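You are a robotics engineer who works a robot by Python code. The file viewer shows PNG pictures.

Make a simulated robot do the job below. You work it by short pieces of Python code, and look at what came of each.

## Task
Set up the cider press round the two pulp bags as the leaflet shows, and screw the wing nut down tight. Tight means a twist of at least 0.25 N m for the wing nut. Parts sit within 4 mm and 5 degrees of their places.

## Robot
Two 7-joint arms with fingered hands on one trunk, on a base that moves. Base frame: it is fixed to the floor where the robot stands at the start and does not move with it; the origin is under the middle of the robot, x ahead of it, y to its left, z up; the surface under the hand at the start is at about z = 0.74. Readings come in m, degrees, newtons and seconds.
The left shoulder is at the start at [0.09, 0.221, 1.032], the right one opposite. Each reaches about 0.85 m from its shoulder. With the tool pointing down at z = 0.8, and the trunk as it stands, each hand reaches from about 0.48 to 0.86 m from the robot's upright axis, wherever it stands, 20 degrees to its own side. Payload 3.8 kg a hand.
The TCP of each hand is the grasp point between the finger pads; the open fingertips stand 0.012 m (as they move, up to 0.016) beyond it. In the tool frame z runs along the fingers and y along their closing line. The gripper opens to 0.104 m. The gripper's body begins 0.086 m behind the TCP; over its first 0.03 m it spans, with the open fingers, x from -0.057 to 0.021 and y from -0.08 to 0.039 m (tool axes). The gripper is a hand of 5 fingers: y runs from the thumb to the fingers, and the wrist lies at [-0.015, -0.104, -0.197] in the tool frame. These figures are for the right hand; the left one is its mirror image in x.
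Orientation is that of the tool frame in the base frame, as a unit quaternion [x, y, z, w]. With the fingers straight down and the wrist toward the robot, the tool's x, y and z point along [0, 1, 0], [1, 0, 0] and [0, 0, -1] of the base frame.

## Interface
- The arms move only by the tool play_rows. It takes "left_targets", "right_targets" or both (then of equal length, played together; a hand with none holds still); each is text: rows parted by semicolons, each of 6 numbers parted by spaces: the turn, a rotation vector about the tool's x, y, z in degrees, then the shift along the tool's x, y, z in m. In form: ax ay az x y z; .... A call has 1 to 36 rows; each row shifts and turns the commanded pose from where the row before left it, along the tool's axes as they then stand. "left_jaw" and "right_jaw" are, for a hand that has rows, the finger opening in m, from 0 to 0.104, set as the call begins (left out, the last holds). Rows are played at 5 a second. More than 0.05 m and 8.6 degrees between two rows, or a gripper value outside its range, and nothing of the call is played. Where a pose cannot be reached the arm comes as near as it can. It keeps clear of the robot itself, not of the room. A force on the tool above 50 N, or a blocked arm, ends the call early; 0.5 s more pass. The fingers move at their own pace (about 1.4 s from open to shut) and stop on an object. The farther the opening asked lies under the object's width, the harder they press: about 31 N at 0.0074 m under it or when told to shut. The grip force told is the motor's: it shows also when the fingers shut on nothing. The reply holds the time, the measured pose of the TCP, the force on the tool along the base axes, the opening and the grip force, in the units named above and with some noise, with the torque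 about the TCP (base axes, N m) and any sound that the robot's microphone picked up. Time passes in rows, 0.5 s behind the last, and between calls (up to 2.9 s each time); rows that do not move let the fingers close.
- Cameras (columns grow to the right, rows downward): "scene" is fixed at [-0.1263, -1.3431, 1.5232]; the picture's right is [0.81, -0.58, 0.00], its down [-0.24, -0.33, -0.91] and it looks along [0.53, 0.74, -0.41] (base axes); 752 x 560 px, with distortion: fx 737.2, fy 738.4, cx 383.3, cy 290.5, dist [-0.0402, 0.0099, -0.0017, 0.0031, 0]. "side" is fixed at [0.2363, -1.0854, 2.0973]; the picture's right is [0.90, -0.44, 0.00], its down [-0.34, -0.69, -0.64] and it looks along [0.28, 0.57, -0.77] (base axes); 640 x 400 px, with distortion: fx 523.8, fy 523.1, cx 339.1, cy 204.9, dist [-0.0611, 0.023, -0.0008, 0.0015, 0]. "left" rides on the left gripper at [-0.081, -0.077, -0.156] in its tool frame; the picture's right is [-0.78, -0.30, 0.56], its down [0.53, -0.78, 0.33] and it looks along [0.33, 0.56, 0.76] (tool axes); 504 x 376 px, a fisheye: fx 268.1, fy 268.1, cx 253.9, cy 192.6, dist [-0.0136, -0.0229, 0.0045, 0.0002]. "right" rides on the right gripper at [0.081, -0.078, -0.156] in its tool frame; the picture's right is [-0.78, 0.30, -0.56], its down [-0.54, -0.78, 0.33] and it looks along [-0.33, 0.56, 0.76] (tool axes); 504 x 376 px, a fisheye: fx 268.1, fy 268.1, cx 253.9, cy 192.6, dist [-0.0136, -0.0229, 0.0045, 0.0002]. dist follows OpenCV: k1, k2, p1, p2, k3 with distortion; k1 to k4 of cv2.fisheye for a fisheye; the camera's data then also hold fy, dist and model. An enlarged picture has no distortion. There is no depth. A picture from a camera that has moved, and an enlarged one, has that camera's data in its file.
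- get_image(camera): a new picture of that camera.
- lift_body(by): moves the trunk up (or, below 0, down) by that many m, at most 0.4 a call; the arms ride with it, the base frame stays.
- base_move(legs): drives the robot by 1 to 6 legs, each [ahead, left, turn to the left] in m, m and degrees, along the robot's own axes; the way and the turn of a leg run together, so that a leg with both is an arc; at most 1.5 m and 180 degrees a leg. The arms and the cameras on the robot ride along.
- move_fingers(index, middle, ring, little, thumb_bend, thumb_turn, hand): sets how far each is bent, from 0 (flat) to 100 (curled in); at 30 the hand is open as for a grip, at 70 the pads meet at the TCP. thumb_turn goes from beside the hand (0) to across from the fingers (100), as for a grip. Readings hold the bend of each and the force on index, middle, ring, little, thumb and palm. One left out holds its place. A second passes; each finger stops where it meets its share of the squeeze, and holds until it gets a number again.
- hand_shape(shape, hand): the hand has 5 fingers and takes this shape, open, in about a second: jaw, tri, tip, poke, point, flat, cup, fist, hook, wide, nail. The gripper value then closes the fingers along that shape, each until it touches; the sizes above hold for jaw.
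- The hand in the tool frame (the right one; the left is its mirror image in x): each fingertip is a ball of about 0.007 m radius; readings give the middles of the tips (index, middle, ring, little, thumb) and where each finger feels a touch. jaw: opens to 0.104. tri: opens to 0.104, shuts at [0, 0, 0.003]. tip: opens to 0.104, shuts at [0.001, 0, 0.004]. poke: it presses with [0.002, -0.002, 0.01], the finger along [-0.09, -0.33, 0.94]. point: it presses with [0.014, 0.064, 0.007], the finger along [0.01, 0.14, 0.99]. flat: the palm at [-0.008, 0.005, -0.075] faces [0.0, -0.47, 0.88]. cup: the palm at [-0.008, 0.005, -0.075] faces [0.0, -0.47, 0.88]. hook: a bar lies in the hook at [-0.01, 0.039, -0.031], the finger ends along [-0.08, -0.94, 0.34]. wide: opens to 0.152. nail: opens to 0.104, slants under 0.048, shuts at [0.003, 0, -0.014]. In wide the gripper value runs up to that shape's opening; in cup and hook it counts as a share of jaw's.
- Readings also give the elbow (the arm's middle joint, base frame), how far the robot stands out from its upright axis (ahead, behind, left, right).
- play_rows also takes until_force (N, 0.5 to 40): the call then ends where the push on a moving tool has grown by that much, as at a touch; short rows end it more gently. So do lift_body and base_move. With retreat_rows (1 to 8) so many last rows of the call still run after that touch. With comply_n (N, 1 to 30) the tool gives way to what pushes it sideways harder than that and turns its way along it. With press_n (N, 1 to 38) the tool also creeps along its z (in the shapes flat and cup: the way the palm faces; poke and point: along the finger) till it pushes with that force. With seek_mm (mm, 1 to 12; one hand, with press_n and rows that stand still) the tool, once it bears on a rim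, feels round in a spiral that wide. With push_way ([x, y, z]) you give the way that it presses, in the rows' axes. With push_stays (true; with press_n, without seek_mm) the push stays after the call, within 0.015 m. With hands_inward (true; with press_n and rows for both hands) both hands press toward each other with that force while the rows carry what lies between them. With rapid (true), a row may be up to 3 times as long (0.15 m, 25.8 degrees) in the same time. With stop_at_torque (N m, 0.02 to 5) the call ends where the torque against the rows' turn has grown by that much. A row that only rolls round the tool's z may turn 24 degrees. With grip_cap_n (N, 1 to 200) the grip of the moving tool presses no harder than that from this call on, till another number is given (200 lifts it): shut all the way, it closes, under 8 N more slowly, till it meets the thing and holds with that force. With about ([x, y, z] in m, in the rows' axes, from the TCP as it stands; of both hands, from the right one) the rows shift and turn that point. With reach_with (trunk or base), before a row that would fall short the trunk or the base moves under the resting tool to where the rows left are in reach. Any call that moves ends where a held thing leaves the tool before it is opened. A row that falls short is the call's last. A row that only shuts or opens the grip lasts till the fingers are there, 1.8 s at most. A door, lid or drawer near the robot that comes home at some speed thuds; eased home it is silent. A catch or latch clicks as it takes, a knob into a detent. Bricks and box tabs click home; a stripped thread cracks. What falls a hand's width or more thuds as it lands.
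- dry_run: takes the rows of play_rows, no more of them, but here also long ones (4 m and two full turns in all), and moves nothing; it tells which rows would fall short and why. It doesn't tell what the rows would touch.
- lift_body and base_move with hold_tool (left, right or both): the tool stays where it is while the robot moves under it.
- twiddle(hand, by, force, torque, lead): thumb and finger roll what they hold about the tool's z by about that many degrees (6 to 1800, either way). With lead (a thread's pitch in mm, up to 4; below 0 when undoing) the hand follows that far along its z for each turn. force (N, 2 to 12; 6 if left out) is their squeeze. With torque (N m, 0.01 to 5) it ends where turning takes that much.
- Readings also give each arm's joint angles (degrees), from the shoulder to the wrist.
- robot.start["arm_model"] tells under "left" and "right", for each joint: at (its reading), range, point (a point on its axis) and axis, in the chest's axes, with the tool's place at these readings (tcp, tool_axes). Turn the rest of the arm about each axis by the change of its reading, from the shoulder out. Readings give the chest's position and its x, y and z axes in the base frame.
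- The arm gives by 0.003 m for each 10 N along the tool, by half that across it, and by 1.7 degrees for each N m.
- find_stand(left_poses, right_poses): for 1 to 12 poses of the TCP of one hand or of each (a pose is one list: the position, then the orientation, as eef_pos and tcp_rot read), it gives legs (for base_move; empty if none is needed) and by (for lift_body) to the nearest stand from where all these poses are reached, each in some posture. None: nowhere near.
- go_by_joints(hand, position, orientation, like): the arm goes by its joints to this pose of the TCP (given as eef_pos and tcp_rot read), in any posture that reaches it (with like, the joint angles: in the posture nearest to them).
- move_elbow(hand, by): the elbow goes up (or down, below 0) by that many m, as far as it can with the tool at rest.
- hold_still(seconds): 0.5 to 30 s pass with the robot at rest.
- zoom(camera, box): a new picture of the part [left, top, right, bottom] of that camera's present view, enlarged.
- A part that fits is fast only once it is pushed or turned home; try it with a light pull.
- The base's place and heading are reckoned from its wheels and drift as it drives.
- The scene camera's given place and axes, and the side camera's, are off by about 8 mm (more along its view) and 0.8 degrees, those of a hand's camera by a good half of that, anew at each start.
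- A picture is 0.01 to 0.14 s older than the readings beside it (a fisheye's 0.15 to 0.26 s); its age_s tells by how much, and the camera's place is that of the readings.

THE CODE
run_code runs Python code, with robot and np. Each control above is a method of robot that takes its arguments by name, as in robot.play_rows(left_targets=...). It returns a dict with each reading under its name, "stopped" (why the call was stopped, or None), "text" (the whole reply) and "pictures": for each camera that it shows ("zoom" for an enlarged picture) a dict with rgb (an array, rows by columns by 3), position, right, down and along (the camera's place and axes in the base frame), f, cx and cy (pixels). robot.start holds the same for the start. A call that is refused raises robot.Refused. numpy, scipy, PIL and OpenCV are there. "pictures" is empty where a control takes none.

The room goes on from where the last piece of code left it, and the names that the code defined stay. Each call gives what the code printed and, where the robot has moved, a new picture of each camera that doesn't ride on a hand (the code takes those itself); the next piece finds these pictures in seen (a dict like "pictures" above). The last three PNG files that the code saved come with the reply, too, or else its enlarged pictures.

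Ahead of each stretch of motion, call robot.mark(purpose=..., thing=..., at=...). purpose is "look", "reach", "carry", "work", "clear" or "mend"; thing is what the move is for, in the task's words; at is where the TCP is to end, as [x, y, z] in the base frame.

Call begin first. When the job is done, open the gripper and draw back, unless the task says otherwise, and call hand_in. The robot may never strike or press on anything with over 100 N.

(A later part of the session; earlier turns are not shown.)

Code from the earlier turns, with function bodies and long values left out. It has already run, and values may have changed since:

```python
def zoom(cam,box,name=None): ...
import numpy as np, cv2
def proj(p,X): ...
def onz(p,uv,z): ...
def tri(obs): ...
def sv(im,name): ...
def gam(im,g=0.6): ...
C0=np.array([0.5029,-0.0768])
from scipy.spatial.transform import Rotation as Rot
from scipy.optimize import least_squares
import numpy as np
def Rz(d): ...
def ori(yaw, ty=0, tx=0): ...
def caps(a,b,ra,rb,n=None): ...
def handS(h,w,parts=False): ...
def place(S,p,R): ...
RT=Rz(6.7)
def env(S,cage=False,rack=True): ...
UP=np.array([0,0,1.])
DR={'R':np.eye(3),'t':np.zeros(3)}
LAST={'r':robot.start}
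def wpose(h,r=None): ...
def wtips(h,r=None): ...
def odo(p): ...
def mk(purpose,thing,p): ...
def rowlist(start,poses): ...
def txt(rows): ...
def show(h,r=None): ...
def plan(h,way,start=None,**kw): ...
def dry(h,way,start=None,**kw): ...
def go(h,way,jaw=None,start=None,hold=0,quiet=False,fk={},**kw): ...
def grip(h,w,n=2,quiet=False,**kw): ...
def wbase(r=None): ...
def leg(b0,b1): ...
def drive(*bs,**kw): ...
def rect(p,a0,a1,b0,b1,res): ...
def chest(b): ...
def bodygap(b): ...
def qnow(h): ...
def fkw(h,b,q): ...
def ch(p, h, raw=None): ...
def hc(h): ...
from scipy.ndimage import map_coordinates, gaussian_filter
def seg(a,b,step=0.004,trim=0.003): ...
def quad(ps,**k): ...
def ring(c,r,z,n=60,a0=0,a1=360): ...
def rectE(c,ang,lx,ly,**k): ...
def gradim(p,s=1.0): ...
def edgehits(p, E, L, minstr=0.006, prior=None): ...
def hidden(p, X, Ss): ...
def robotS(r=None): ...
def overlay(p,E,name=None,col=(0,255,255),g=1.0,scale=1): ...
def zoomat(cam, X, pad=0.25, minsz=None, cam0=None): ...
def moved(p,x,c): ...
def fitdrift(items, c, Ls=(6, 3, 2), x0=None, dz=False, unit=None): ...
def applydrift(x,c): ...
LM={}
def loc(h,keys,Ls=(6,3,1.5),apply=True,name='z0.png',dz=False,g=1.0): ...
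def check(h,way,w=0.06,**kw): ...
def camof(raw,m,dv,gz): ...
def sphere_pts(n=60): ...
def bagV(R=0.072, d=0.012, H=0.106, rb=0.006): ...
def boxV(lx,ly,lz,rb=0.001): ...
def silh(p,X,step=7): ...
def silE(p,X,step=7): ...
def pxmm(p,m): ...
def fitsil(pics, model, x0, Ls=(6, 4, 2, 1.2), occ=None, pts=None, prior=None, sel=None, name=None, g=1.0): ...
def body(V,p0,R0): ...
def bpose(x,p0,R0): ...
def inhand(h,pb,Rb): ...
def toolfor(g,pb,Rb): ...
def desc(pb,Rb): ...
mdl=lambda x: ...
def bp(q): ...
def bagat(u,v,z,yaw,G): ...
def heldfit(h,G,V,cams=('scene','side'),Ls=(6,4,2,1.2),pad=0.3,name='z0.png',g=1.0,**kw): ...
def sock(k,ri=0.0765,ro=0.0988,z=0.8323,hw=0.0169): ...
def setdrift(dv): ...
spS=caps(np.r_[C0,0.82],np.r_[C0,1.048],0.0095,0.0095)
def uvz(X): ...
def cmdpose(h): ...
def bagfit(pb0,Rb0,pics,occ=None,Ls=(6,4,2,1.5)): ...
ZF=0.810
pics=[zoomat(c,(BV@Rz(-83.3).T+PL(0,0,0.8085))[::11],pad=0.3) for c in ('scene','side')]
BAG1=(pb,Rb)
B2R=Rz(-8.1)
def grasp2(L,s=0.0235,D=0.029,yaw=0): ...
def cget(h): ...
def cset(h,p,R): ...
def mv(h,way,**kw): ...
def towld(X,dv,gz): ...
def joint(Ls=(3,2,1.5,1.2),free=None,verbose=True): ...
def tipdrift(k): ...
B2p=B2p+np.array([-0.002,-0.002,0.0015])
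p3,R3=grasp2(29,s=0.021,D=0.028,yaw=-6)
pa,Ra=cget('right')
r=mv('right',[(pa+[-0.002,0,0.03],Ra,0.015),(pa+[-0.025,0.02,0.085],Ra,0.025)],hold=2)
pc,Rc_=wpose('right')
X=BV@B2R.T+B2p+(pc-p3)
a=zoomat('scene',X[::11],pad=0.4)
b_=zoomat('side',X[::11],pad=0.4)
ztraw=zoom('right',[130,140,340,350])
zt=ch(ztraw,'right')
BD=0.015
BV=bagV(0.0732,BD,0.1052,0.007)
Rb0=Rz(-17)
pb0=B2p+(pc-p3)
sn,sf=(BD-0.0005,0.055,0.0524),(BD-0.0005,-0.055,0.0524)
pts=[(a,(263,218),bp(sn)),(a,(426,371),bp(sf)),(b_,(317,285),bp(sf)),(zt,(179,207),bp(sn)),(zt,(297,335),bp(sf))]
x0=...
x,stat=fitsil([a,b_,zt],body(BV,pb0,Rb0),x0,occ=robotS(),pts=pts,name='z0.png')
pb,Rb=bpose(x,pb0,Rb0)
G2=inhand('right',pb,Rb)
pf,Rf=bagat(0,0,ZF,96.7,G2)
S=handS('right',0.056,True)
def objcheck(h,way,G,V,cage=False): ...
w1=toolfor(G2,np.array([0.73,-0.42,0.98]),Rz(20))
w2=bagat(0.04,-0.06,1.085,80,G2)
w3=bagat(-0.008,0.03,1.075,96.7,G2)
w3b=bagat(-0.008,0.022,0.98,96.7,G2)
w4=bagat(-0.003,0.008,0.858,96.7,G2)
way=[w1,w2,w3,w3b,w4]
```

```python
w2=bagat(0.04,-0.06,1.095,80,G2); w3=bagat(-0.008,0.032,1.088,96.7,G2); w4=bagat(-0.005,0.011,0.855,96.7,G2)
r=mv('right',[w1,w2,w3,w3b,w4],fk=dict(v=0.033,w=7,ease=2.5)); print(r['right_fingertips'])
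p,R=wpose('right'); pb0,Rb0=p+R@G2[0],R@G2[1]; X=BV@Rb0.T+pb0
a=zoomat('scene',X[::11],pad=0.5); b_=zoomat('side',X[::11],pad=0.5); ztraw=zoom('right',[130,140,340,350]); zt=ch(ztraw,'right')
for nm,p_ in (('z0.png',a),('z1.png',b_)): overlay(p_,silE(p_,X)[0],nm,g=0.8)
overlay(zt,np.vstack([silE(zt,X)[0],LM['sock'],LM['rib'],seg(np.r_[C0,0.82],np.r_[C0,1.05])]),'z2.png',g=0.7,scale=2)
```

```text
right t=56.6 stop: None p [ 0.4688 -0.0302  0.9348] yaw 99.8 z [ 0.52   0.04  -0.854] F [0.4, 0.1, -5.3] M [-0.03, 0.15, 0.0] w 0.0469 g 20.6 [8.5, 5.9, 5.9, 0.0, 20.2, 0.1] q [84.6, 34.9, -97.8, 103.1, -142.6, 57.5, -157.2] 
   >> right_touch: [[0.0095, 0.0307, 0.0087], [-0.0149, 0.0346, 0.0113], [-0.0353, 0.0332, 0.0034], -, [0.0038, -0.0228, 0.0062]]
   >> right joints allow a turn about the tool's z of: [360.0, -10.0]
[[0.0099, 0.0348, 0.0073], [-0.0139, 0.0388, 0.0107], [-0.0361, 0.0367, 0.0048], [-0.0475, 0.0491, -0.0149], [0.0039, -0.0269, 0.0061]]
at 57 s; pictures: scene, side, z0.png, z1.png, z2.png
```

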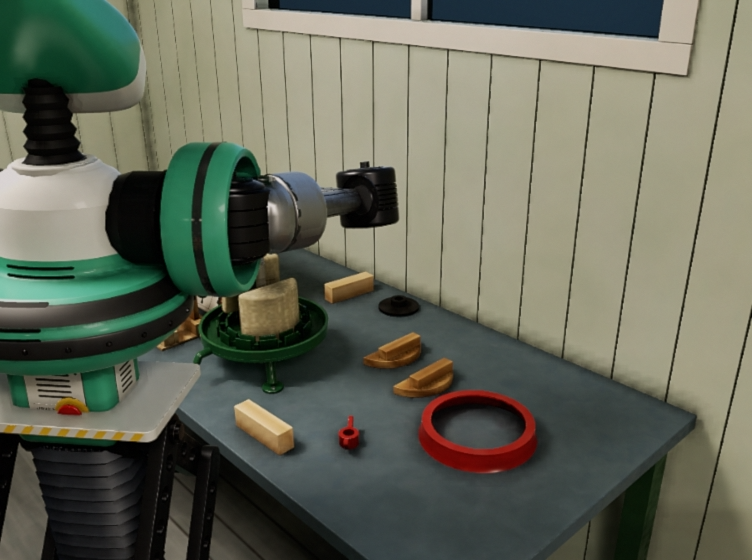

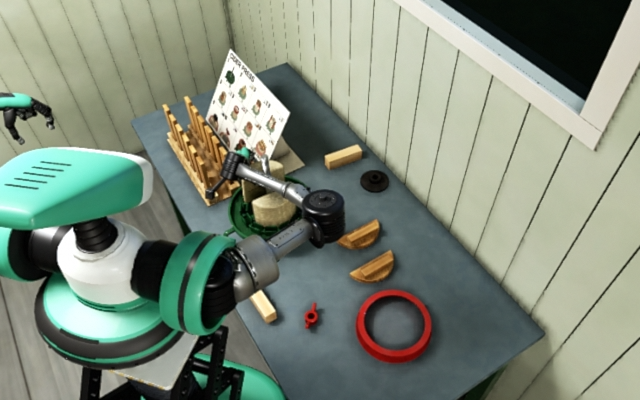

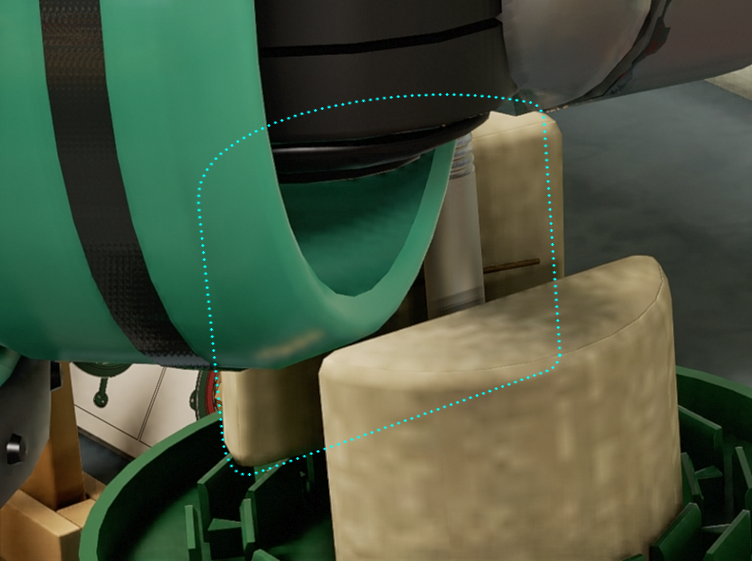

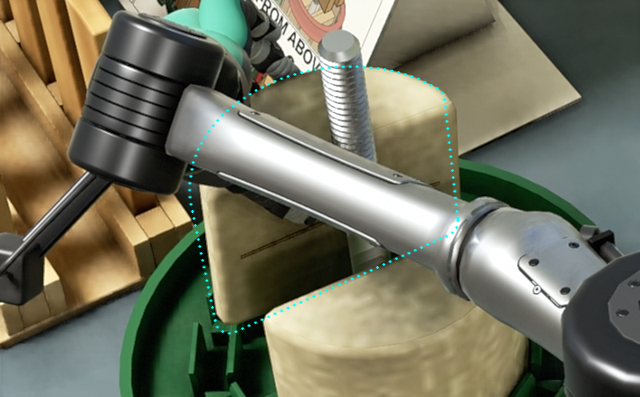

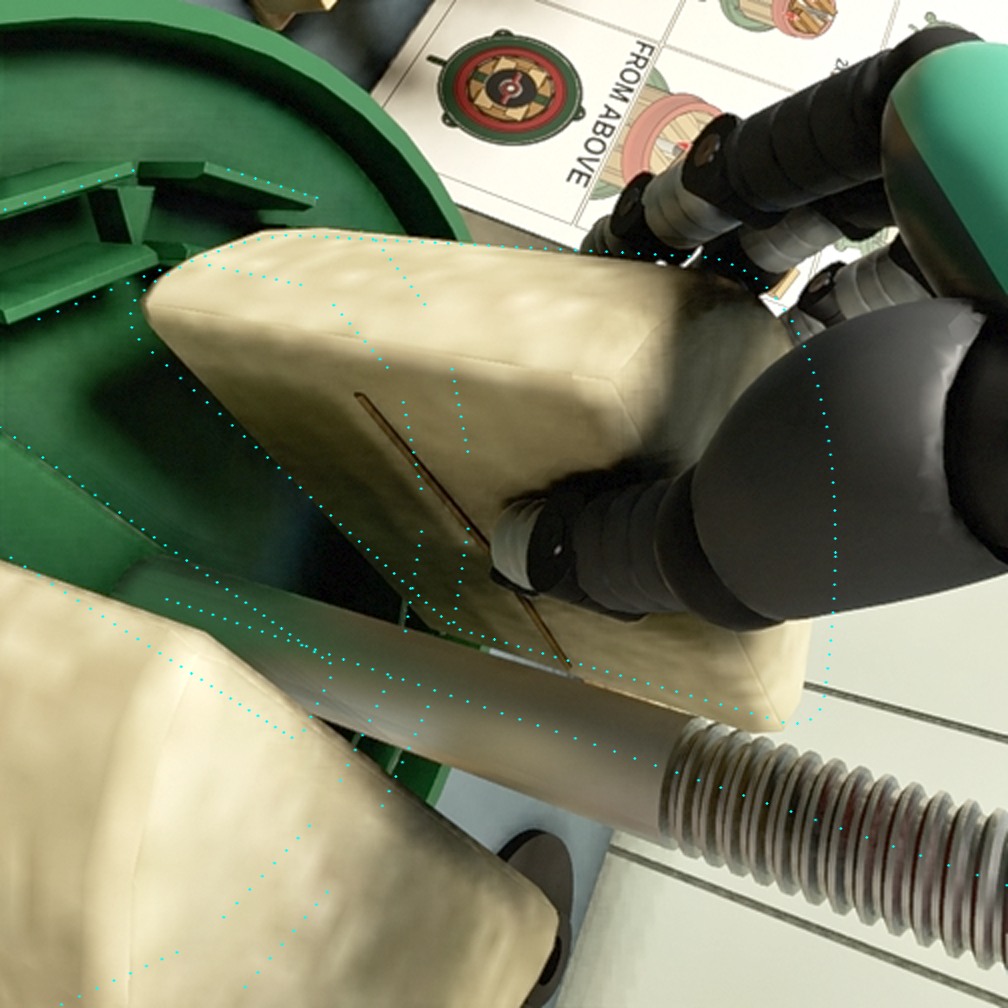

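```python
pts=[(a,(540,261),bp(sf)),(b_,(241,258),bp(sn)),(zt,(179.2,196.7),bp(sn)),(zt,(284.7,333.7),bp(sf))]
x0=least_squares(lambda x: np.r_[np.concatenate([(proj(p,fn(x))[0]-uv)/pxmm(p,fn(x)) for p,uv,fn in pts]),x[3:]*20,x[:3]*200],np.zeros(6)).x
b1S=np.vstack([np.c_[np.array([[cx,cy,z]])@BAG1[1].T+BAG1[0],[rr]] for z in (0.03,0.05,0.07,0.085) for cx,cy,rr in [(0.043,0,0.026),(0.037,0.025,0.021),(0.037,-0.025,0.021),(0.028,0.045,0.014),(0.028,-0.045,0.014),(0.022,0.06,0.008),(0.022,-0.06,0.008)]])
shS=np.array([np.r_[DR['R']@(np.array(LAST['r']['chest position'])+np.array(LAST['r']['chest axes']).T@[0.04,-0.2,0])+DR['t'],0.1]])
x,stat=fitsil([a,b_,zt],body(BV,pb0,Rb0),x0,Ls=(3,2,1.5),occ=np.vstack([robotS(),spS,b1S,shS]),pts=pts,name='z0.png',g=0.8); pb,Rb=bpose(x,pb0,Rb0); print(stat,desc(pb,Rb),[np.round((proj(p,fn(x))[0]-uv)/pxmm(p,fn(x)),1) for p,uv,fn in pts])
G2=inhand('right',pb,Rb); print((wtips('right')-pb)@Rb); print('origin',uvz(pb),np.degrees(RT.T@Rb[:,2])[:2])
```

```text
[(1, 0.61), (38, 0.54), (69, 0.37)] p [ 0.4967 -0.0651  0.8494] yaw 93.85 tilt [2.13 0.81] [array([-0.1,  0.6]), array([-0.1,  0.7]), array([ 0.6, -0.4]), array([ 0.8, -0.1])]
[[ 0.0693  0.0364  0.0715]
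 [ 0.0759  0.0153  0.0816]
 [ 0.0762 -0.      0.0988]
 [ 0.0895  0.0027  0.1209]
 [ 0.0086  0.0259  0.0788]]
origin [-0.0048  0.0124  0.8494] [2.2103 0.554 ]
at 57 s; pictures: z0.png
```

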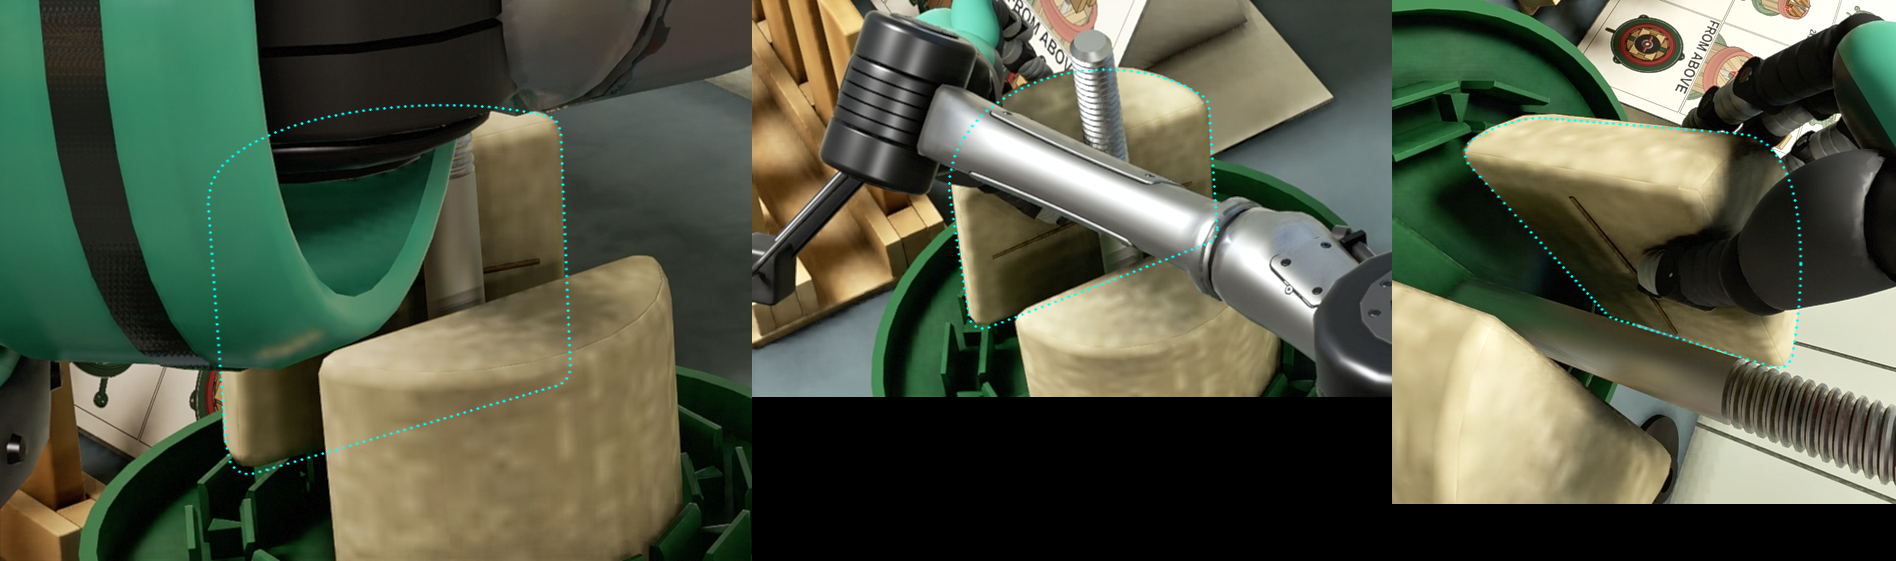

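```python
def relway(h,targets):
    # apply measured->target displacements on top of the commanded pose
    pm,Rm_=wpose(h); pc,Rc=cget(h); return [(pc+(t[0]-pm),t[1]@Rm_.T@Rc)+tuple(t[2:]) for t in targets]
r=mv('right',relway('right',[bagat(0.0005,-0.0005,0.842,96.7,G2),bagat(0.0005,-0.001,0.835,96.7,G2)]),fk=dict(v=0.007,w=2,ease=1,sig=0.4))
p,R=wpose('right'); print('origin',uvz(p+R@G2[0]))
pc,Rc_=cget('right'); err=bagat(0.0005,-0.001,0.835,96.7,G2)[0]-p; err[2]=0; print(err)
r=mv('right',[(pc+err-0.005*UP,Rc_),(pc+err-0.031*UP,Rc_)],fk=dict(v=0.005,ease=0.5),until_force=6.5)
p,R=wpose('right'); pb0,Rb0=p+R@G2[0],R@G2[1]; X=BV@Rb0.T+pb0; print('origin',uvz(pb0))
a=zoomat('scene',X[::11],pad=0.5); b_=zoomat('side',X[::11],pad=0.5); ztraw=zoom('right',[130,140,340,350]); zt=ch(ztraw,'right')
for nm,p_ in (('z0.png',a),('z1.png',b_)): overlay(p_,silE(p_,X)[0],nm,g=0.8)
overlay(zt,np.vstack([silE(zt,X)[0],LM['sock'],LM['rib'],seg(np.r_[C0,0.82],np.r_[C0,1.05])]),'z2.png',g=0.7,scale=2)
```

```text
right t=57.9 stop: None p [ 0.4714 -0.0468  0.9206] yaw 102.3 z [ 0.55   0.087 -0.831] F [0.8, -0.4, -6.1] M [-0.05, 0.16, 0.0] w 0.0469 g 19.7 [8.6, 5.9, 5.8, 0.0, 20.0, 0.1] q [82.8, 38.4, -99.6, 107.0, -148.8, 55.2, -156.2] 
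   >> right_touch: [[0.0089, 0.0308, 0.0096], [-0.0136, 0.0341, 0.0109], [-0.0347, 0.0331, 0.0043], -, [0.0039, -0.0223, 0.0064]]
   >> right joints allow a turn about the tool's z of: [360.0, -20.0]
origin [ 0.0011 -0.0014  0.8356]
[-0.0006  0.0012  0.    ]
right t=59.8 stop: None p [ 0.4705 -0.0434  0.8937] yaw 102.2 z [ 0.553  0.087 -0.829] F [-0.2, 1.1, -1.8] M [-0.06, 0.1, -0.02] w 0.0467 g 20.9 [7.9, 6.0, 6.7, 0.0, 20.1, 0.0] q [80.0, 36.7, -100.7, 104.0, -152.6, 53.5, -154.3] 
   >> right_touch: [[0.0091, 0.0321, 0.0075], [-0.0139, 0.0342, 0.0116], [-0.035, 0.0334, 0.0041], -, [0.004, -0.0218, 0.0062]]
   >> right joints allow a turn about the tool's z of: [10.0, -20.0]
origin [0.001  0.0021 0.8087]
at 60 s; pictures: scene, side, z0.png, z1.png, z2.png
```

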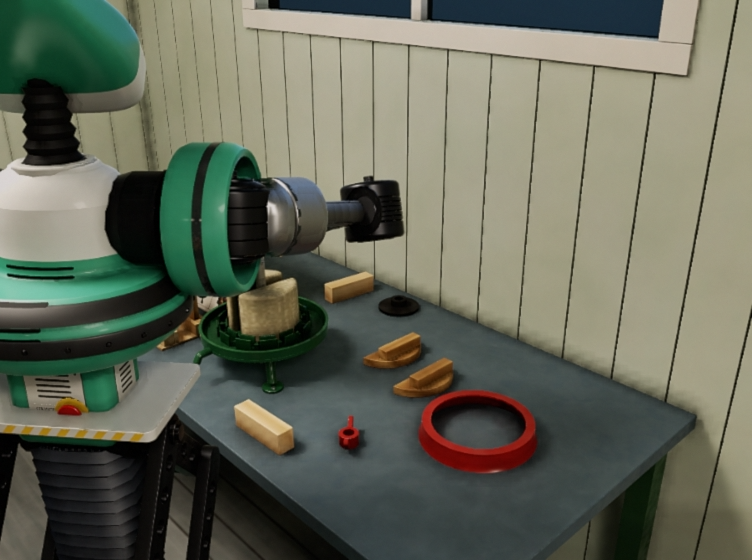

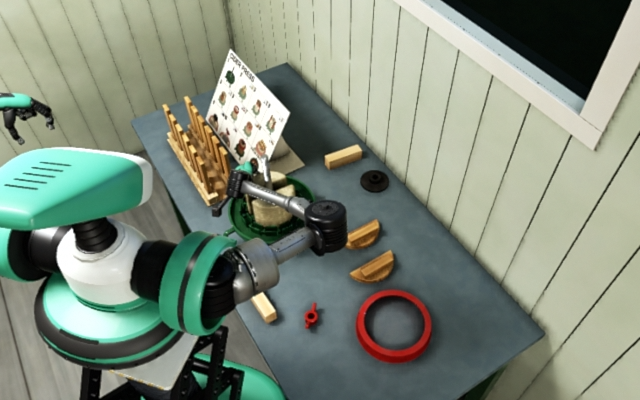

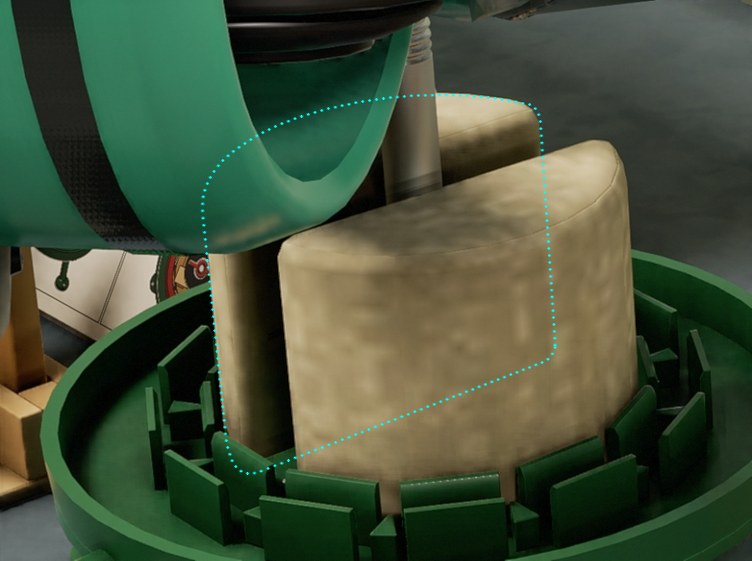

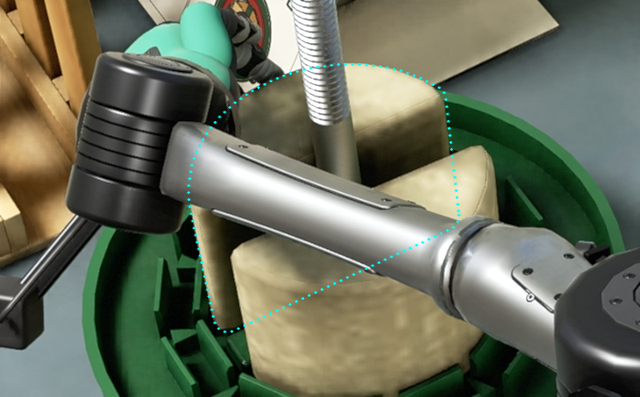

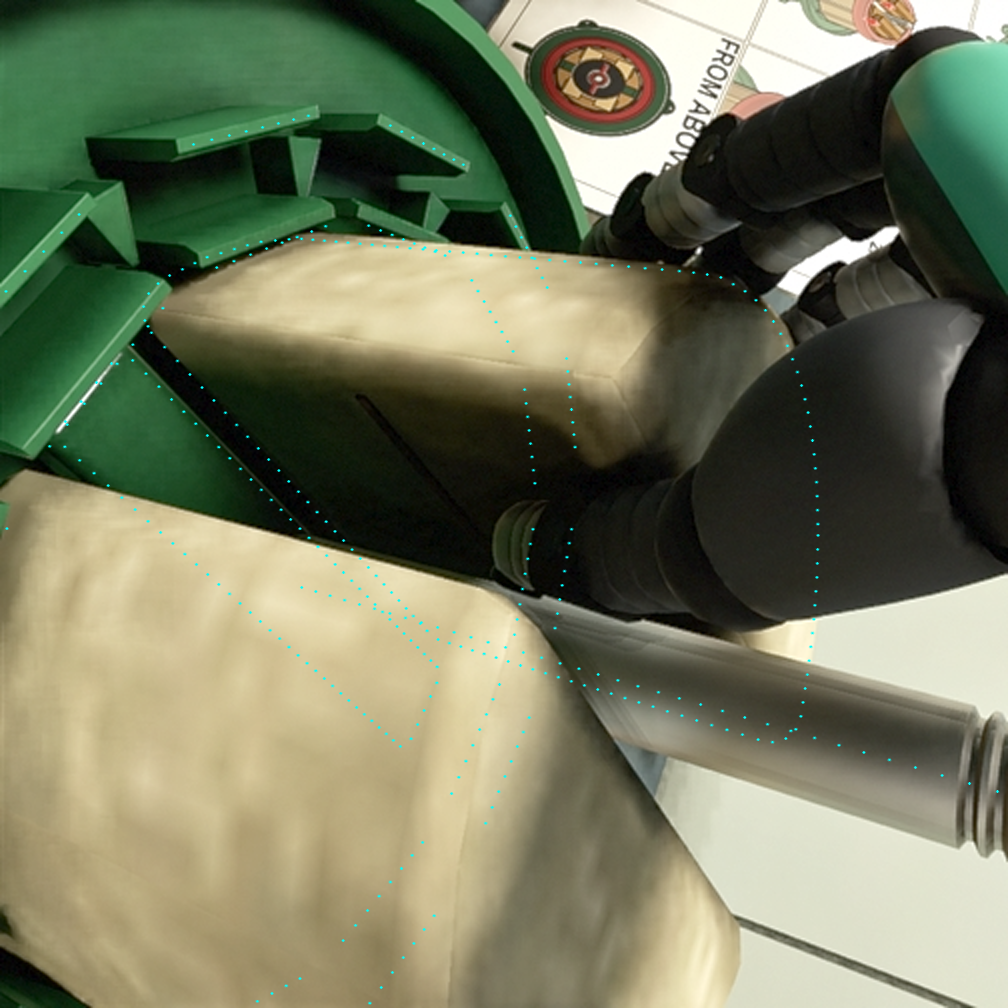

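```python
pc,Rc_=cget('right')
r=mv('right',[(pc-0.0022*RT[:,1]-0.0005*RT[:,0]-0.0005*UP,Rc_)],fk=dict(v=0.003,ease=0.5))
parkR=(np.array([0.47,-0.22,1.16]),ori(60,-5))
mk('clear','pulp bag',parkR[0])
r=grip('right',0.068,n=2); print(r['right_fingertips'])
pc,Rc_=cget('right'); pc=pc+0.0035*RT[:,1]
way=[(pc-0.004*Rc_[:,2],Rc_,0.004),(pc-0.045*Rc_[:,2]+0.004*UP,Rc_,0.02),(pc-0.085*Rc_[:,2]+0.11*UP,ori(96,-22)),parkR]
check('right',way,0.068)
r=mv('right',way)
```

```text
right t=60.5 stop: None p [ 0.4693 -0.0463  0.8926] yaw 102.2 z [ 0.557  0.089 -0.826] F [1.1, 2.3, 1.5] M [0.02, 0.08, -0.03] w 0.0467 g 20.9 [8.5, 6.6, 7.3, 0.1, 20.0, 0.0] q [79.8, 37.0, -100.8, 104.4, -153.2, 53.6, -154.0] 
   >> right_touch: [[0.0079, 0.0308, 0.0077], [-0.0142, 0.0343, 0.0111], [-0.036, 0.0319, 0.0042], -, [0.0032, -0.0218, 0.0057]]
   >> right joints allow a turn about the tool's z of: [10.0, -20.0]
right t=61.6 stop: None p [ 0.4694 -0.0447  0.8925] yaw 102.5 z [ 0.558  0.091 -0.825] F [1.3, 6.6, 0.1] M [-0.03, -0.02, 0.17] w 0.0721 g 20.0 [0.0, 15.3, 0.1, 0.0, 9.9, 0.0] q [79.8, 36.9, -100.8, 104.4, -153.3, 53.4, -154.2] 
   >> left_mean force: [-0.08, 0.0, 0.25]
   >> right_mean force: [1.4, 4.81, 0.66]
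   >> right_touch: [-, [-0.0139, 0.0295, 0.0087], -, -, [0.0023, -0.0268, 0.0056]]
   >> right joints allow a turn about the tool's z of: [10.0, -20.0]
[[0.0047, 0.0357, 0.0072], [-0.0149, 0.0345, 0.0088], [-0.0275, 0.048, 0.0007], [-0.043, 0.0302, -0.0125], [0.0034, -0.0321, 0.0062]]
arm err 0.000 marg 12 clear spindle 0.083 @0/13 end [ 111.   67.  -82.  132. -101.   84. -128.] [ 0.53 -0.61  1.28]
hand {'spindle': 0.009, 'base': 0.048, 'leaflet': 0.136, 'rack': 0.114, 'wall': 0.439, 'table': 0.141} 13 rows
right t=64.4 stop: stopped in row 12 (right hand): the held thing left the tool; the commanded pose is now the measured one p [ 0.4413 -0.1228  1.1116] yaw 80.6 z [ 0.259 -0.009 -0.966] F [0.0, 1.0, 0.4] M [-0.07, 0.0, 0.01] w 0.0676 g 0.1 [0.1, 0.0, 0.1, 0.0, 0.0, 0.0] q [96.7, 51.0, -80.2, 124.5, -116.9, 77.6, -142.0] 
   >> right joints allow a turn about the tool's z of: [330.0, -20.0]
   >> heard: thud
   >> stopped in row 12 (right hand): the held thing left the tool; the commanded pose is now the measured one
at 65 s; pictures: scene, side
```

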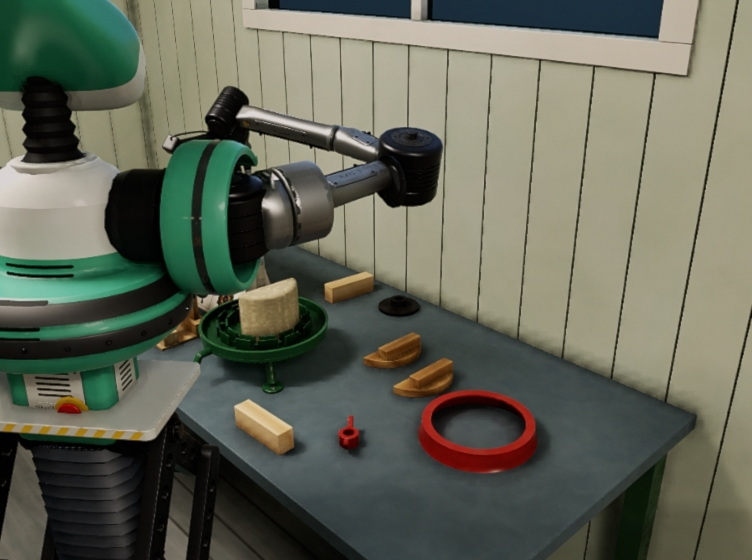

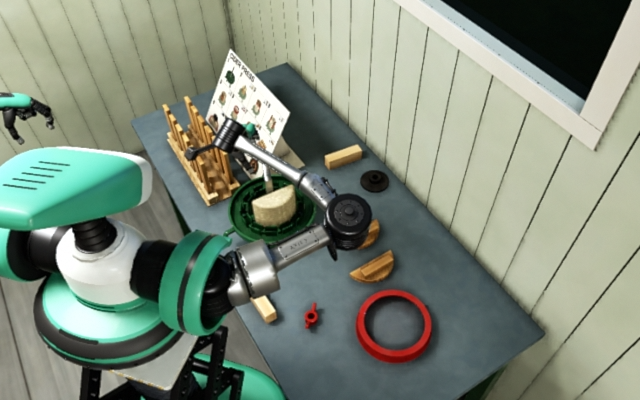

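```python
sv(hc('right'),'r0.png'); Lh=hc('left'); sv(cv2.resize(Lh['rgb'],None,fx=2,fy=2,interpolation=cv2.INTER_CUBIC),'l0.png'); sv(gam(zoom('side',[150,110,330,260])['rgb'],0.8),'z0.png')
```

```text
at 65 s; pictures: r0.png, l0.png, z0.png
```

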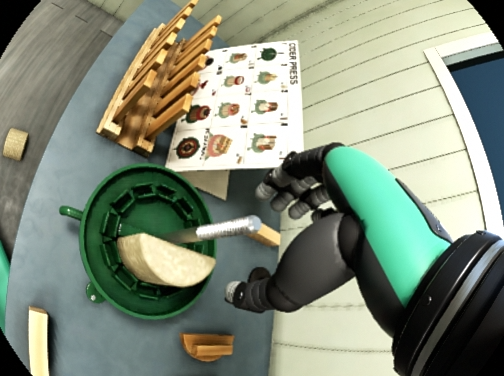

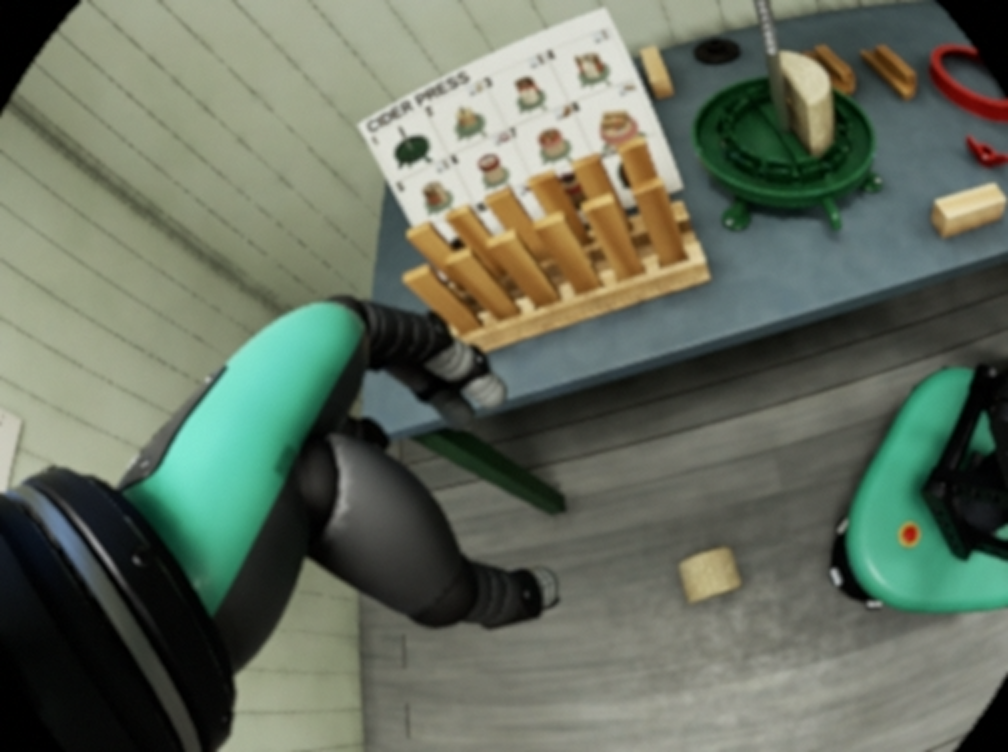

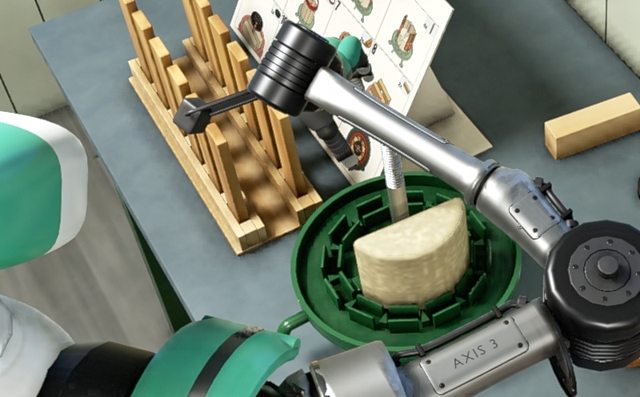

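```python
zl_b=ch(zoom('left',[325,257,385,317]),'left'); zr_b=ch(zoom('right',[0,120,45,168]),'right')
sv(np.hstack([zl_b['rgb'],cv2.copyMakeBorder(zr_b['rgb'],0,max(0,504-zr_b['rgb'].shape[0]),0,0,0)[:504]]),'z0.png')
X,e=tri([(ch(Lh,'left'),(355,287)),(ch(hc('right'),'right'),(15,144))]); print(X,e)
def quat(R): return [round(float(x),4) for x in Rot.from_matrix(DR['R'].T@R).as_quat()]
for z in (0.03,0.05,0.08,0.12):
    for tx in (0,28):
        print(z,tx,robot.find_stand(left_poses=[odo([X[0],X[1],z])+quat(ori(90,0,tx))])['text'].replace('\n',' '))
print(ori(90,0,28)[:,2],LAST['r']['trunk travel left (down, up)'])
```

```text
[0.0184 0.1875 0.0419] [0.0009, 0.0009]
0.03 0 legs: None by: None
0.03 28 legs: None by: None
0.05 0 legs: None by: None
0.05 28 legs: None by: None
0.08 0 legs: None by: None
0.08 28 legs: [[0.075, 0.225, 0.0], [0.0, 0.0, -15.0]] by: -0.3
0.12 0 legs: [[0.075, 0.15, 0.0]] by: -0.3
0.12 28 legs: [[0.075, 0.15, 0.0]] by: -0.3
[-0.     -0.4695 -0.8829] [-0.306, 0.15]
at 65 s; pictures: scene, side, z0.png
```

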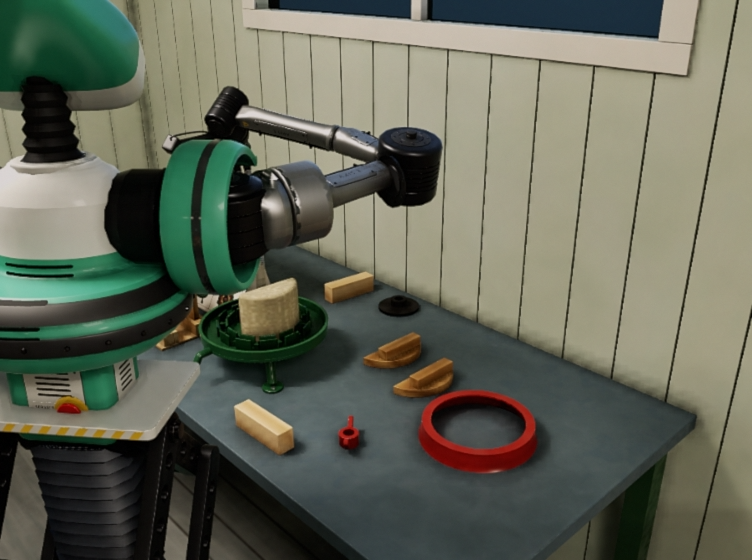

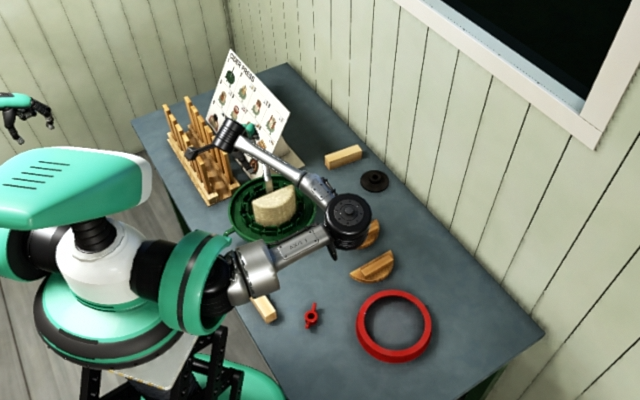

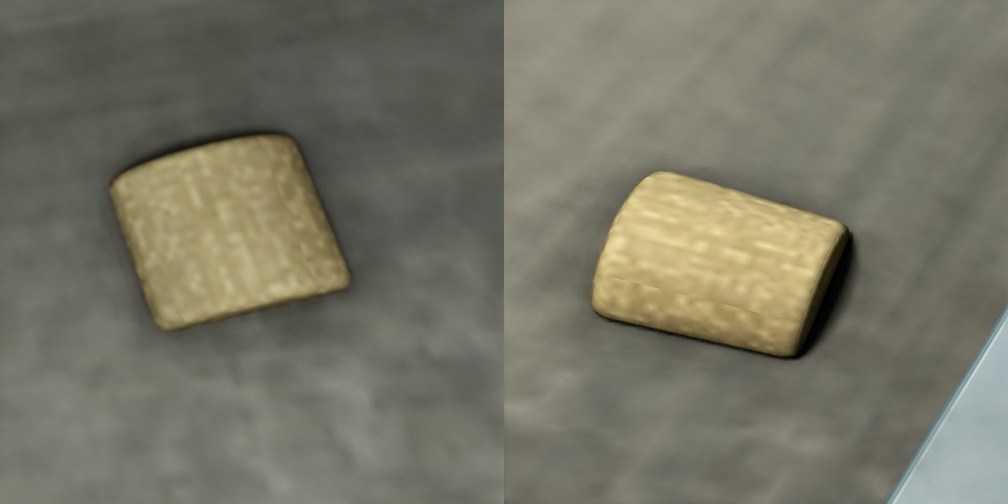

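```python
def floorpose(x): 
    R=Rz(np.degrees(x[2]))@np.array([[0,0,1.],[0,-1,0],[1,0,0]])   # body x up, body z along heading x[2]
    return np.array([x[0],x[1],x[3]])-R@[BD,0,0.0526],R
mdlf=lambda x: BV@floorpose(x)[1].T+floorpose(x)[0]
best=None
for a0 in (-30,-10,10,30):
    x,stat=fitsil([zl_b,zr_b],mdlf,[0.018,0.1875,np.radians(a0),0.0],Ls=(15,10,6,3,2)); print(a0,x,np.degrees(x[2]),stat)
    if best is None or sum(s_[1] for s_ in stat)<best[0]: best=(sum(s_[1] for s_ in stat),x)
xf,stat=fitsil([zl_b,zr_b],mdlf,best[1],Ls=(2,),name='z0.png'); print(xf,np.degrees(xf[2]))
# mobile base outline
pl=ch(Lh,'left')
for uv in [(424,262),(424,285),(437,300),(452,305),(440,225),(465,187),(480,184),(417,285),(435,302)]: print(uv,[np.round(Rz(-wbase()[2])@(onz(pl,uv,z)-np.r_[wbase()[:2],0]),3) for z in (0.1,0.2)])
print('button',Rz(-wbase()[2])@(onz(pl,(455,267),0.24)-np.r_[wbase()[:2],0]))
```

```text
-30 [ 0.0203  0.1864 -0.4893  0.0165] -28.032224179707658 [(72, 0.99), (73, 1.03)]
-10 [0.0178 0.1928 0.2491 0.0155] 14.272982262697802 [(96, 0.73), (100, 0.65)]
10 [0.0181 0.1928 0.2554 0.016 ] 14.631135646841335 [(84, 0.63), (102, 0.61)]
30 [0.018  0.1928 0.2543 0.0159] 14.568340404497603 [(85, 0.6), (101, 0.6)]
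[0.0181 0.1928 0.2556 0.0161] 14.644964406970615
(424, 262) [array([0.201, 0.16 , 0.1  ]), array([0.205, 0.183, 0.2  ])]
(424, 285) [array([0.139, 0.243, 0.1  ]), array([0.148, 0.259, 0.2  ])]
(437, 300) [array([0.043, 0.261, 0.1  ]), array([0.06 , 0.276, 0.2  ])]
(452, 305) [array([-0.037,  0.239,  0.1  ]), array([-0.014,  0.256,  0.2  ])]
(440, 225) [array([ 0.227, -0.027,  0.1  ]), array([0.229, 0.011, 0.2  ])]
(465, 187) [array([ 0.198, -0.272,  0.1  ]), array([ 0.202, -0.214,  0.2  ])]
(480, 184) [array([ 0.127, -0.336,  0.1  ]), array([ 0.137, -0.273,  0.2  ])]
(417, 285) [array([0.167, 0.261, 0.1  ]), array([0.174, 0.276, 0.2  ])]
(435, 302) [array([0.046, 0.273, 0.1  ]), array([0.062, 0.287, 0.2  ])]
button [0.0762 0.1346 0.24  ]
at 65 s; pictures: z0.png
```

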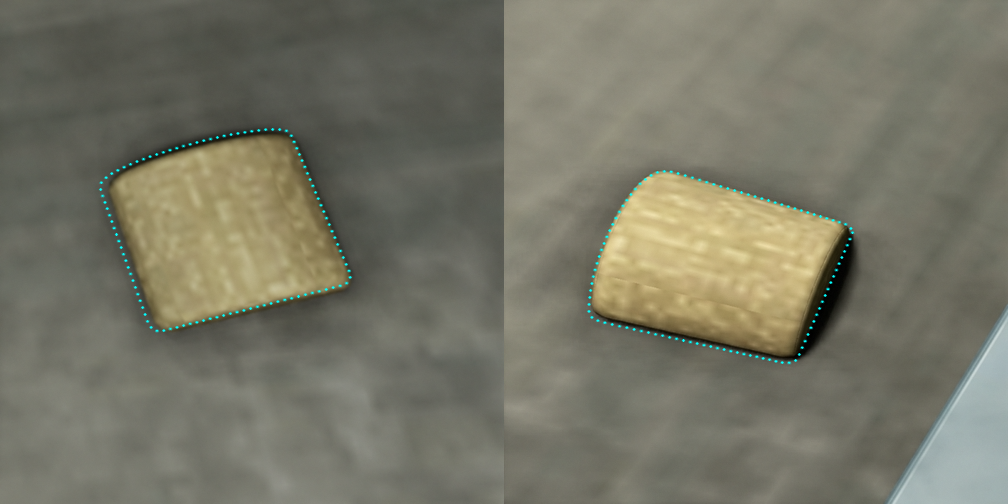

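```python
TIPF=np.array([0.0,0.106,-0.032])
def flatpose(h,tip,inward,pitch=12,roll=0):
    # tip: place of the middle fingertip; inward: unit vector toward the bag; pitch: fingers swung forward; roll: fingertips swung inward
    n=np.array(inward,float); fwd=np.cross(UP,n) if h=='left' else np.cross(n,UP)
    a=-UP*np.cos(np.radians(pitch))+fwd*np.sin(np.radians(pitch))
    a,n=a*np.cos(np.radians(roll))+n*np.sin(np.radians(roll)),n*np.cos(np.radians(roll))-a*np.sin(np.radians(roll))
    y=0.883*a-0.469*n; z=0.469*a+0.883*n; R=np.c_[np.cross(y,z),y,z]
    t=TIPF+np.array([0.011 if h=='left' else -0.011,0,0]); return np.array(tip)-R@t,R
bx=np.array(LAST['r']['robot x, y, heading']); Rb_=Rz(bx[2]); ob=np.r_[bx[:2],0]
def rq(R): return [float(x) for x in Rot.from_matrix(R).as_quat()]
for xx in (0.30,0.34,0.38,0.42):
    for z in (0.02,0.035,0.05,0.065,0.08):
        ps={}
        for h,sg in (('left',1),('right',-1)):
            p,R=flatpose(h,[xx,sg*0.06,z],[0,-sg,0],pitch=12); ps[h+'_poses']=[[float(v) for v in Rb_@p+ob]+rq(Rb_@R)]
        t=robot.find_stand(**ps); print(xx,z,t['legs'],t['by'])
        if t['legs']==[]: break
for uv in [(180,250),(180,300),(181,370),(178,215)]: print('wall foot',onz(pl,uv,0))
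sv(np.zeros((8,8,3),np.uint8),'z0.png')
```

```text
0.3 0.02 None None
0.3 0.035 None None
0.3 0.05 None None
0.3 0.065 None None
0.3 0.08 [[-0.075, 0.0, 0.0]] -0.3
0.34 0.02 None None
0.34 0.035 None None
0.34 0.05 None None
0.34 0.065 None None
0.34 0.08 [[-0.075, 0.0, 0.0]] -0.3
0.38 0.02 None None
0.38 0.035 None None
0.38 0.05 None None
0.38 0.065 None None
0.38 0.08 [] -0.3
0.42 0.02 None None
0.42 0.035 None None
0.42 0.05 None None
0.42 0.065 None None
0.42 0.08 None None
wall foot [0.2901 1.3033 0.    ]
wall foot [-0.051   1.2574  0.    ]
wall foot [-0.5225  1.2145  0.    ]
wall foot [0.5543 1.3692 0.    ]
at 65 s; pictures: scene, side, z0.png
```

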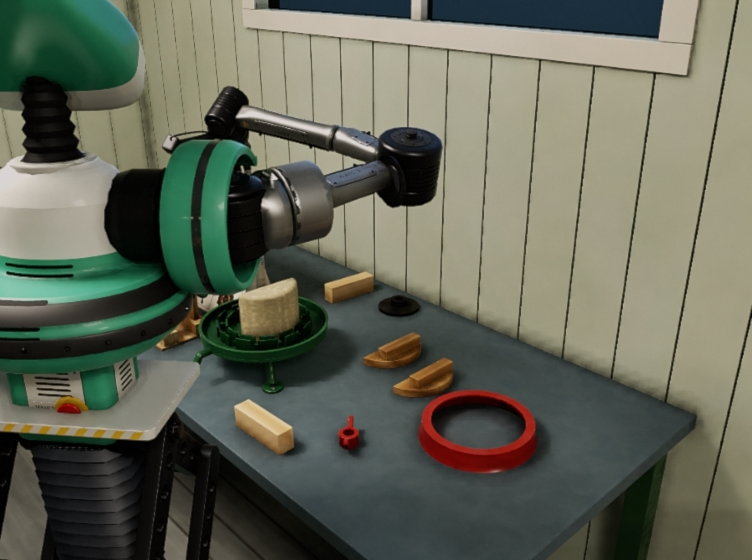

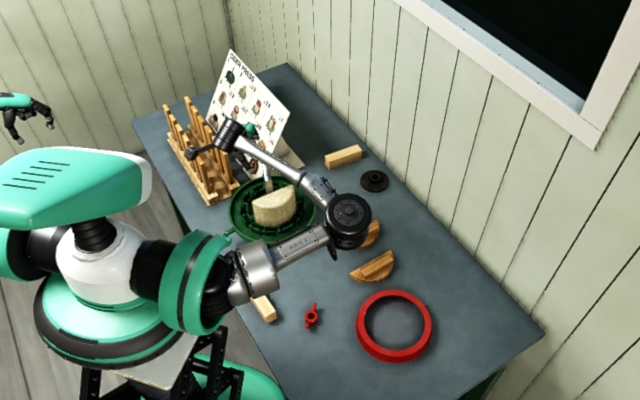

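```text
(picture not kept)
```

```python
def unwrap(p,pb,Rb,res=0.0004):
    A,Z=np.meshgrid(np.arange(-1.3,1.3,res/0.072),np.arange(0.105,0,-res)); X=np.stack([0.0728*np.cos(A.ravel()),0.0728*np.sin(A.ravel()),Z.ravel()],1)@Rb.T+pb
    uv=proj(p,X).astype(np.float32); im=cv2.remap(p['rgb'],uv[:,0].reshape(A.shape),uv[:,1].reshape(A.shape),cv2.INTER_CUBIC)
    g=cv2.cvtColor(im,cv2.COLOR_RGB2GRAY).astype(np.float32); g=gaussian_filter(g,1.5)/(gaussian_filter(g,14)+1)
    return im,np.clip((g-1)*1200+128,0,255).astype(np.uint8)
zl_b2=ch(zoom('left',[335,268,375,306]),'left'); zr_b2=ch(zoom('right',[0,126,32,162]),'right')
pbF,RbF=floorpose(xf)
u1=unwrap(pics[0],*BAG1); u1b=unwrap(pics[1],*BAG1); u2=unwrap(zl_b2,pbF,RbF); u3=unwrap(zr_b2,pbF,RbF)
sv(np.vstack([np.hstack([u1[1],u1b[1]]),np.hstack([u2[1],u3[1]]),np.hstack([u2[1][::-1,::-1],u3[1][::-1,::-1]])]),'z0.png')
t=u1[1][30:200,60:330]
for nm,u in (('left',u2[1]),('right',u3[1])):
    for fl in (0,1):
        v=cv2.copyMakeBorder(u[::-1,::-1] if fl else u,10,10,10,10,cv2.BORDER_CONSTANT,value=128); m=cv2.matchTemplate(v,t,cv2.TM_CCOEFF_NORMED); print(nm,fl,m.max(),np.unravel_index(m.argmax(),m.shape))
```

```text
left 0 0.6785532 (np.int64(46), np.int64(80))
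left 1 0.3301242 (np.int64(88), np.int64(65))
right 0 0.7393997 (np.int64(41), np.int64(66))
right 1 0.3329218 (np.int64(84), np.int64(213))
at 65 s; pictures: z0.png
```

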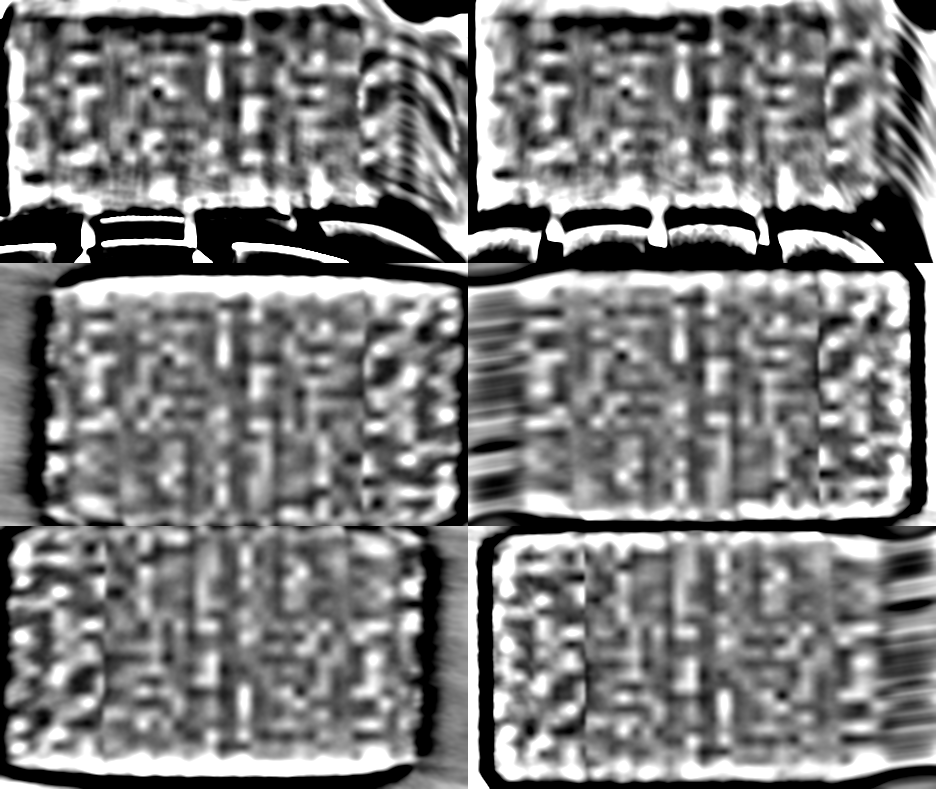

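```python
import time
SH={'left':np.array([0.13,0.221,0.915]),'right':np.array([0.13,-0.221,0.915])}
def flatline(h,tip,push,sh=None,extra=0):
    # flat hand whose wrist-to-tip line points along shoulder-to-tip; palm toward push
    sh=SH[h] if sh is None else sh
    d=np.array(tip)-sh; d/=np.linalg.norm(d); n=np.array(push,float); n=n-d*(n@d); n/=np.linalg.norm(n)
    a0=np.arctan2(0.106+0.104,-0.032+0.197)+np.radians(extra)
    y=np.sin(a0)*d-np.cos(a0)*n; z=np.cos(a0)*d+np.sin(a0)*n; R=np.c_[np.cross(y,z),y,z]
    return np.array(tip)-R@(TIPF+np.array([0.011 if h=='left' else -0.011,0,0])),R
def okhere(h,p,R):
    t=robot.find_stand(**{h+'_poses':[[float(v) for v in Rb_@p+ob]+rq(Rb_@R)]}); return t['legs']==[]
def lowest(f,lo=0.0,hi=0.12,n=4):
    if not f(hi): return None
    for i in range(n):
        m=(lo+hi)/2
        if f(m): hi=m
        else: lo=m
    return round(hi,3)
t0=time.time()
for (x_,y_,push) in [(0.2,0.39,[-1,0,0]),(0.26,0.39,[-1,0,0]),(0.33,0.28,[0,-1,0]),(0.28,0.33,[0.7,-0.7,0]),(0.23,0.35,[0.7,-0.7,0])]:
    print(x_,y_,push,lowest(lambda z: okhere('left',*flatline('left',[x_,y_,z],push)),0.0,0.08),round(time.time()-t0))
sv(np.zeros((8,8,3),np.uint8),'z0.png')
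```

```text
0.2 0.39 [-1, 0, 0] 0.04 2
0.26 0.39 [-1, 0, 0] None 2
0.33 0.28 [0, -1, 0] 0.04 4
0.28 0.33 [0.7, -0.7, 0] 0.035 7
0.23 0.35 [0.7, -0.7, 0] 0.035 11
at 65 s; pictures: scene, side, z0.png
```

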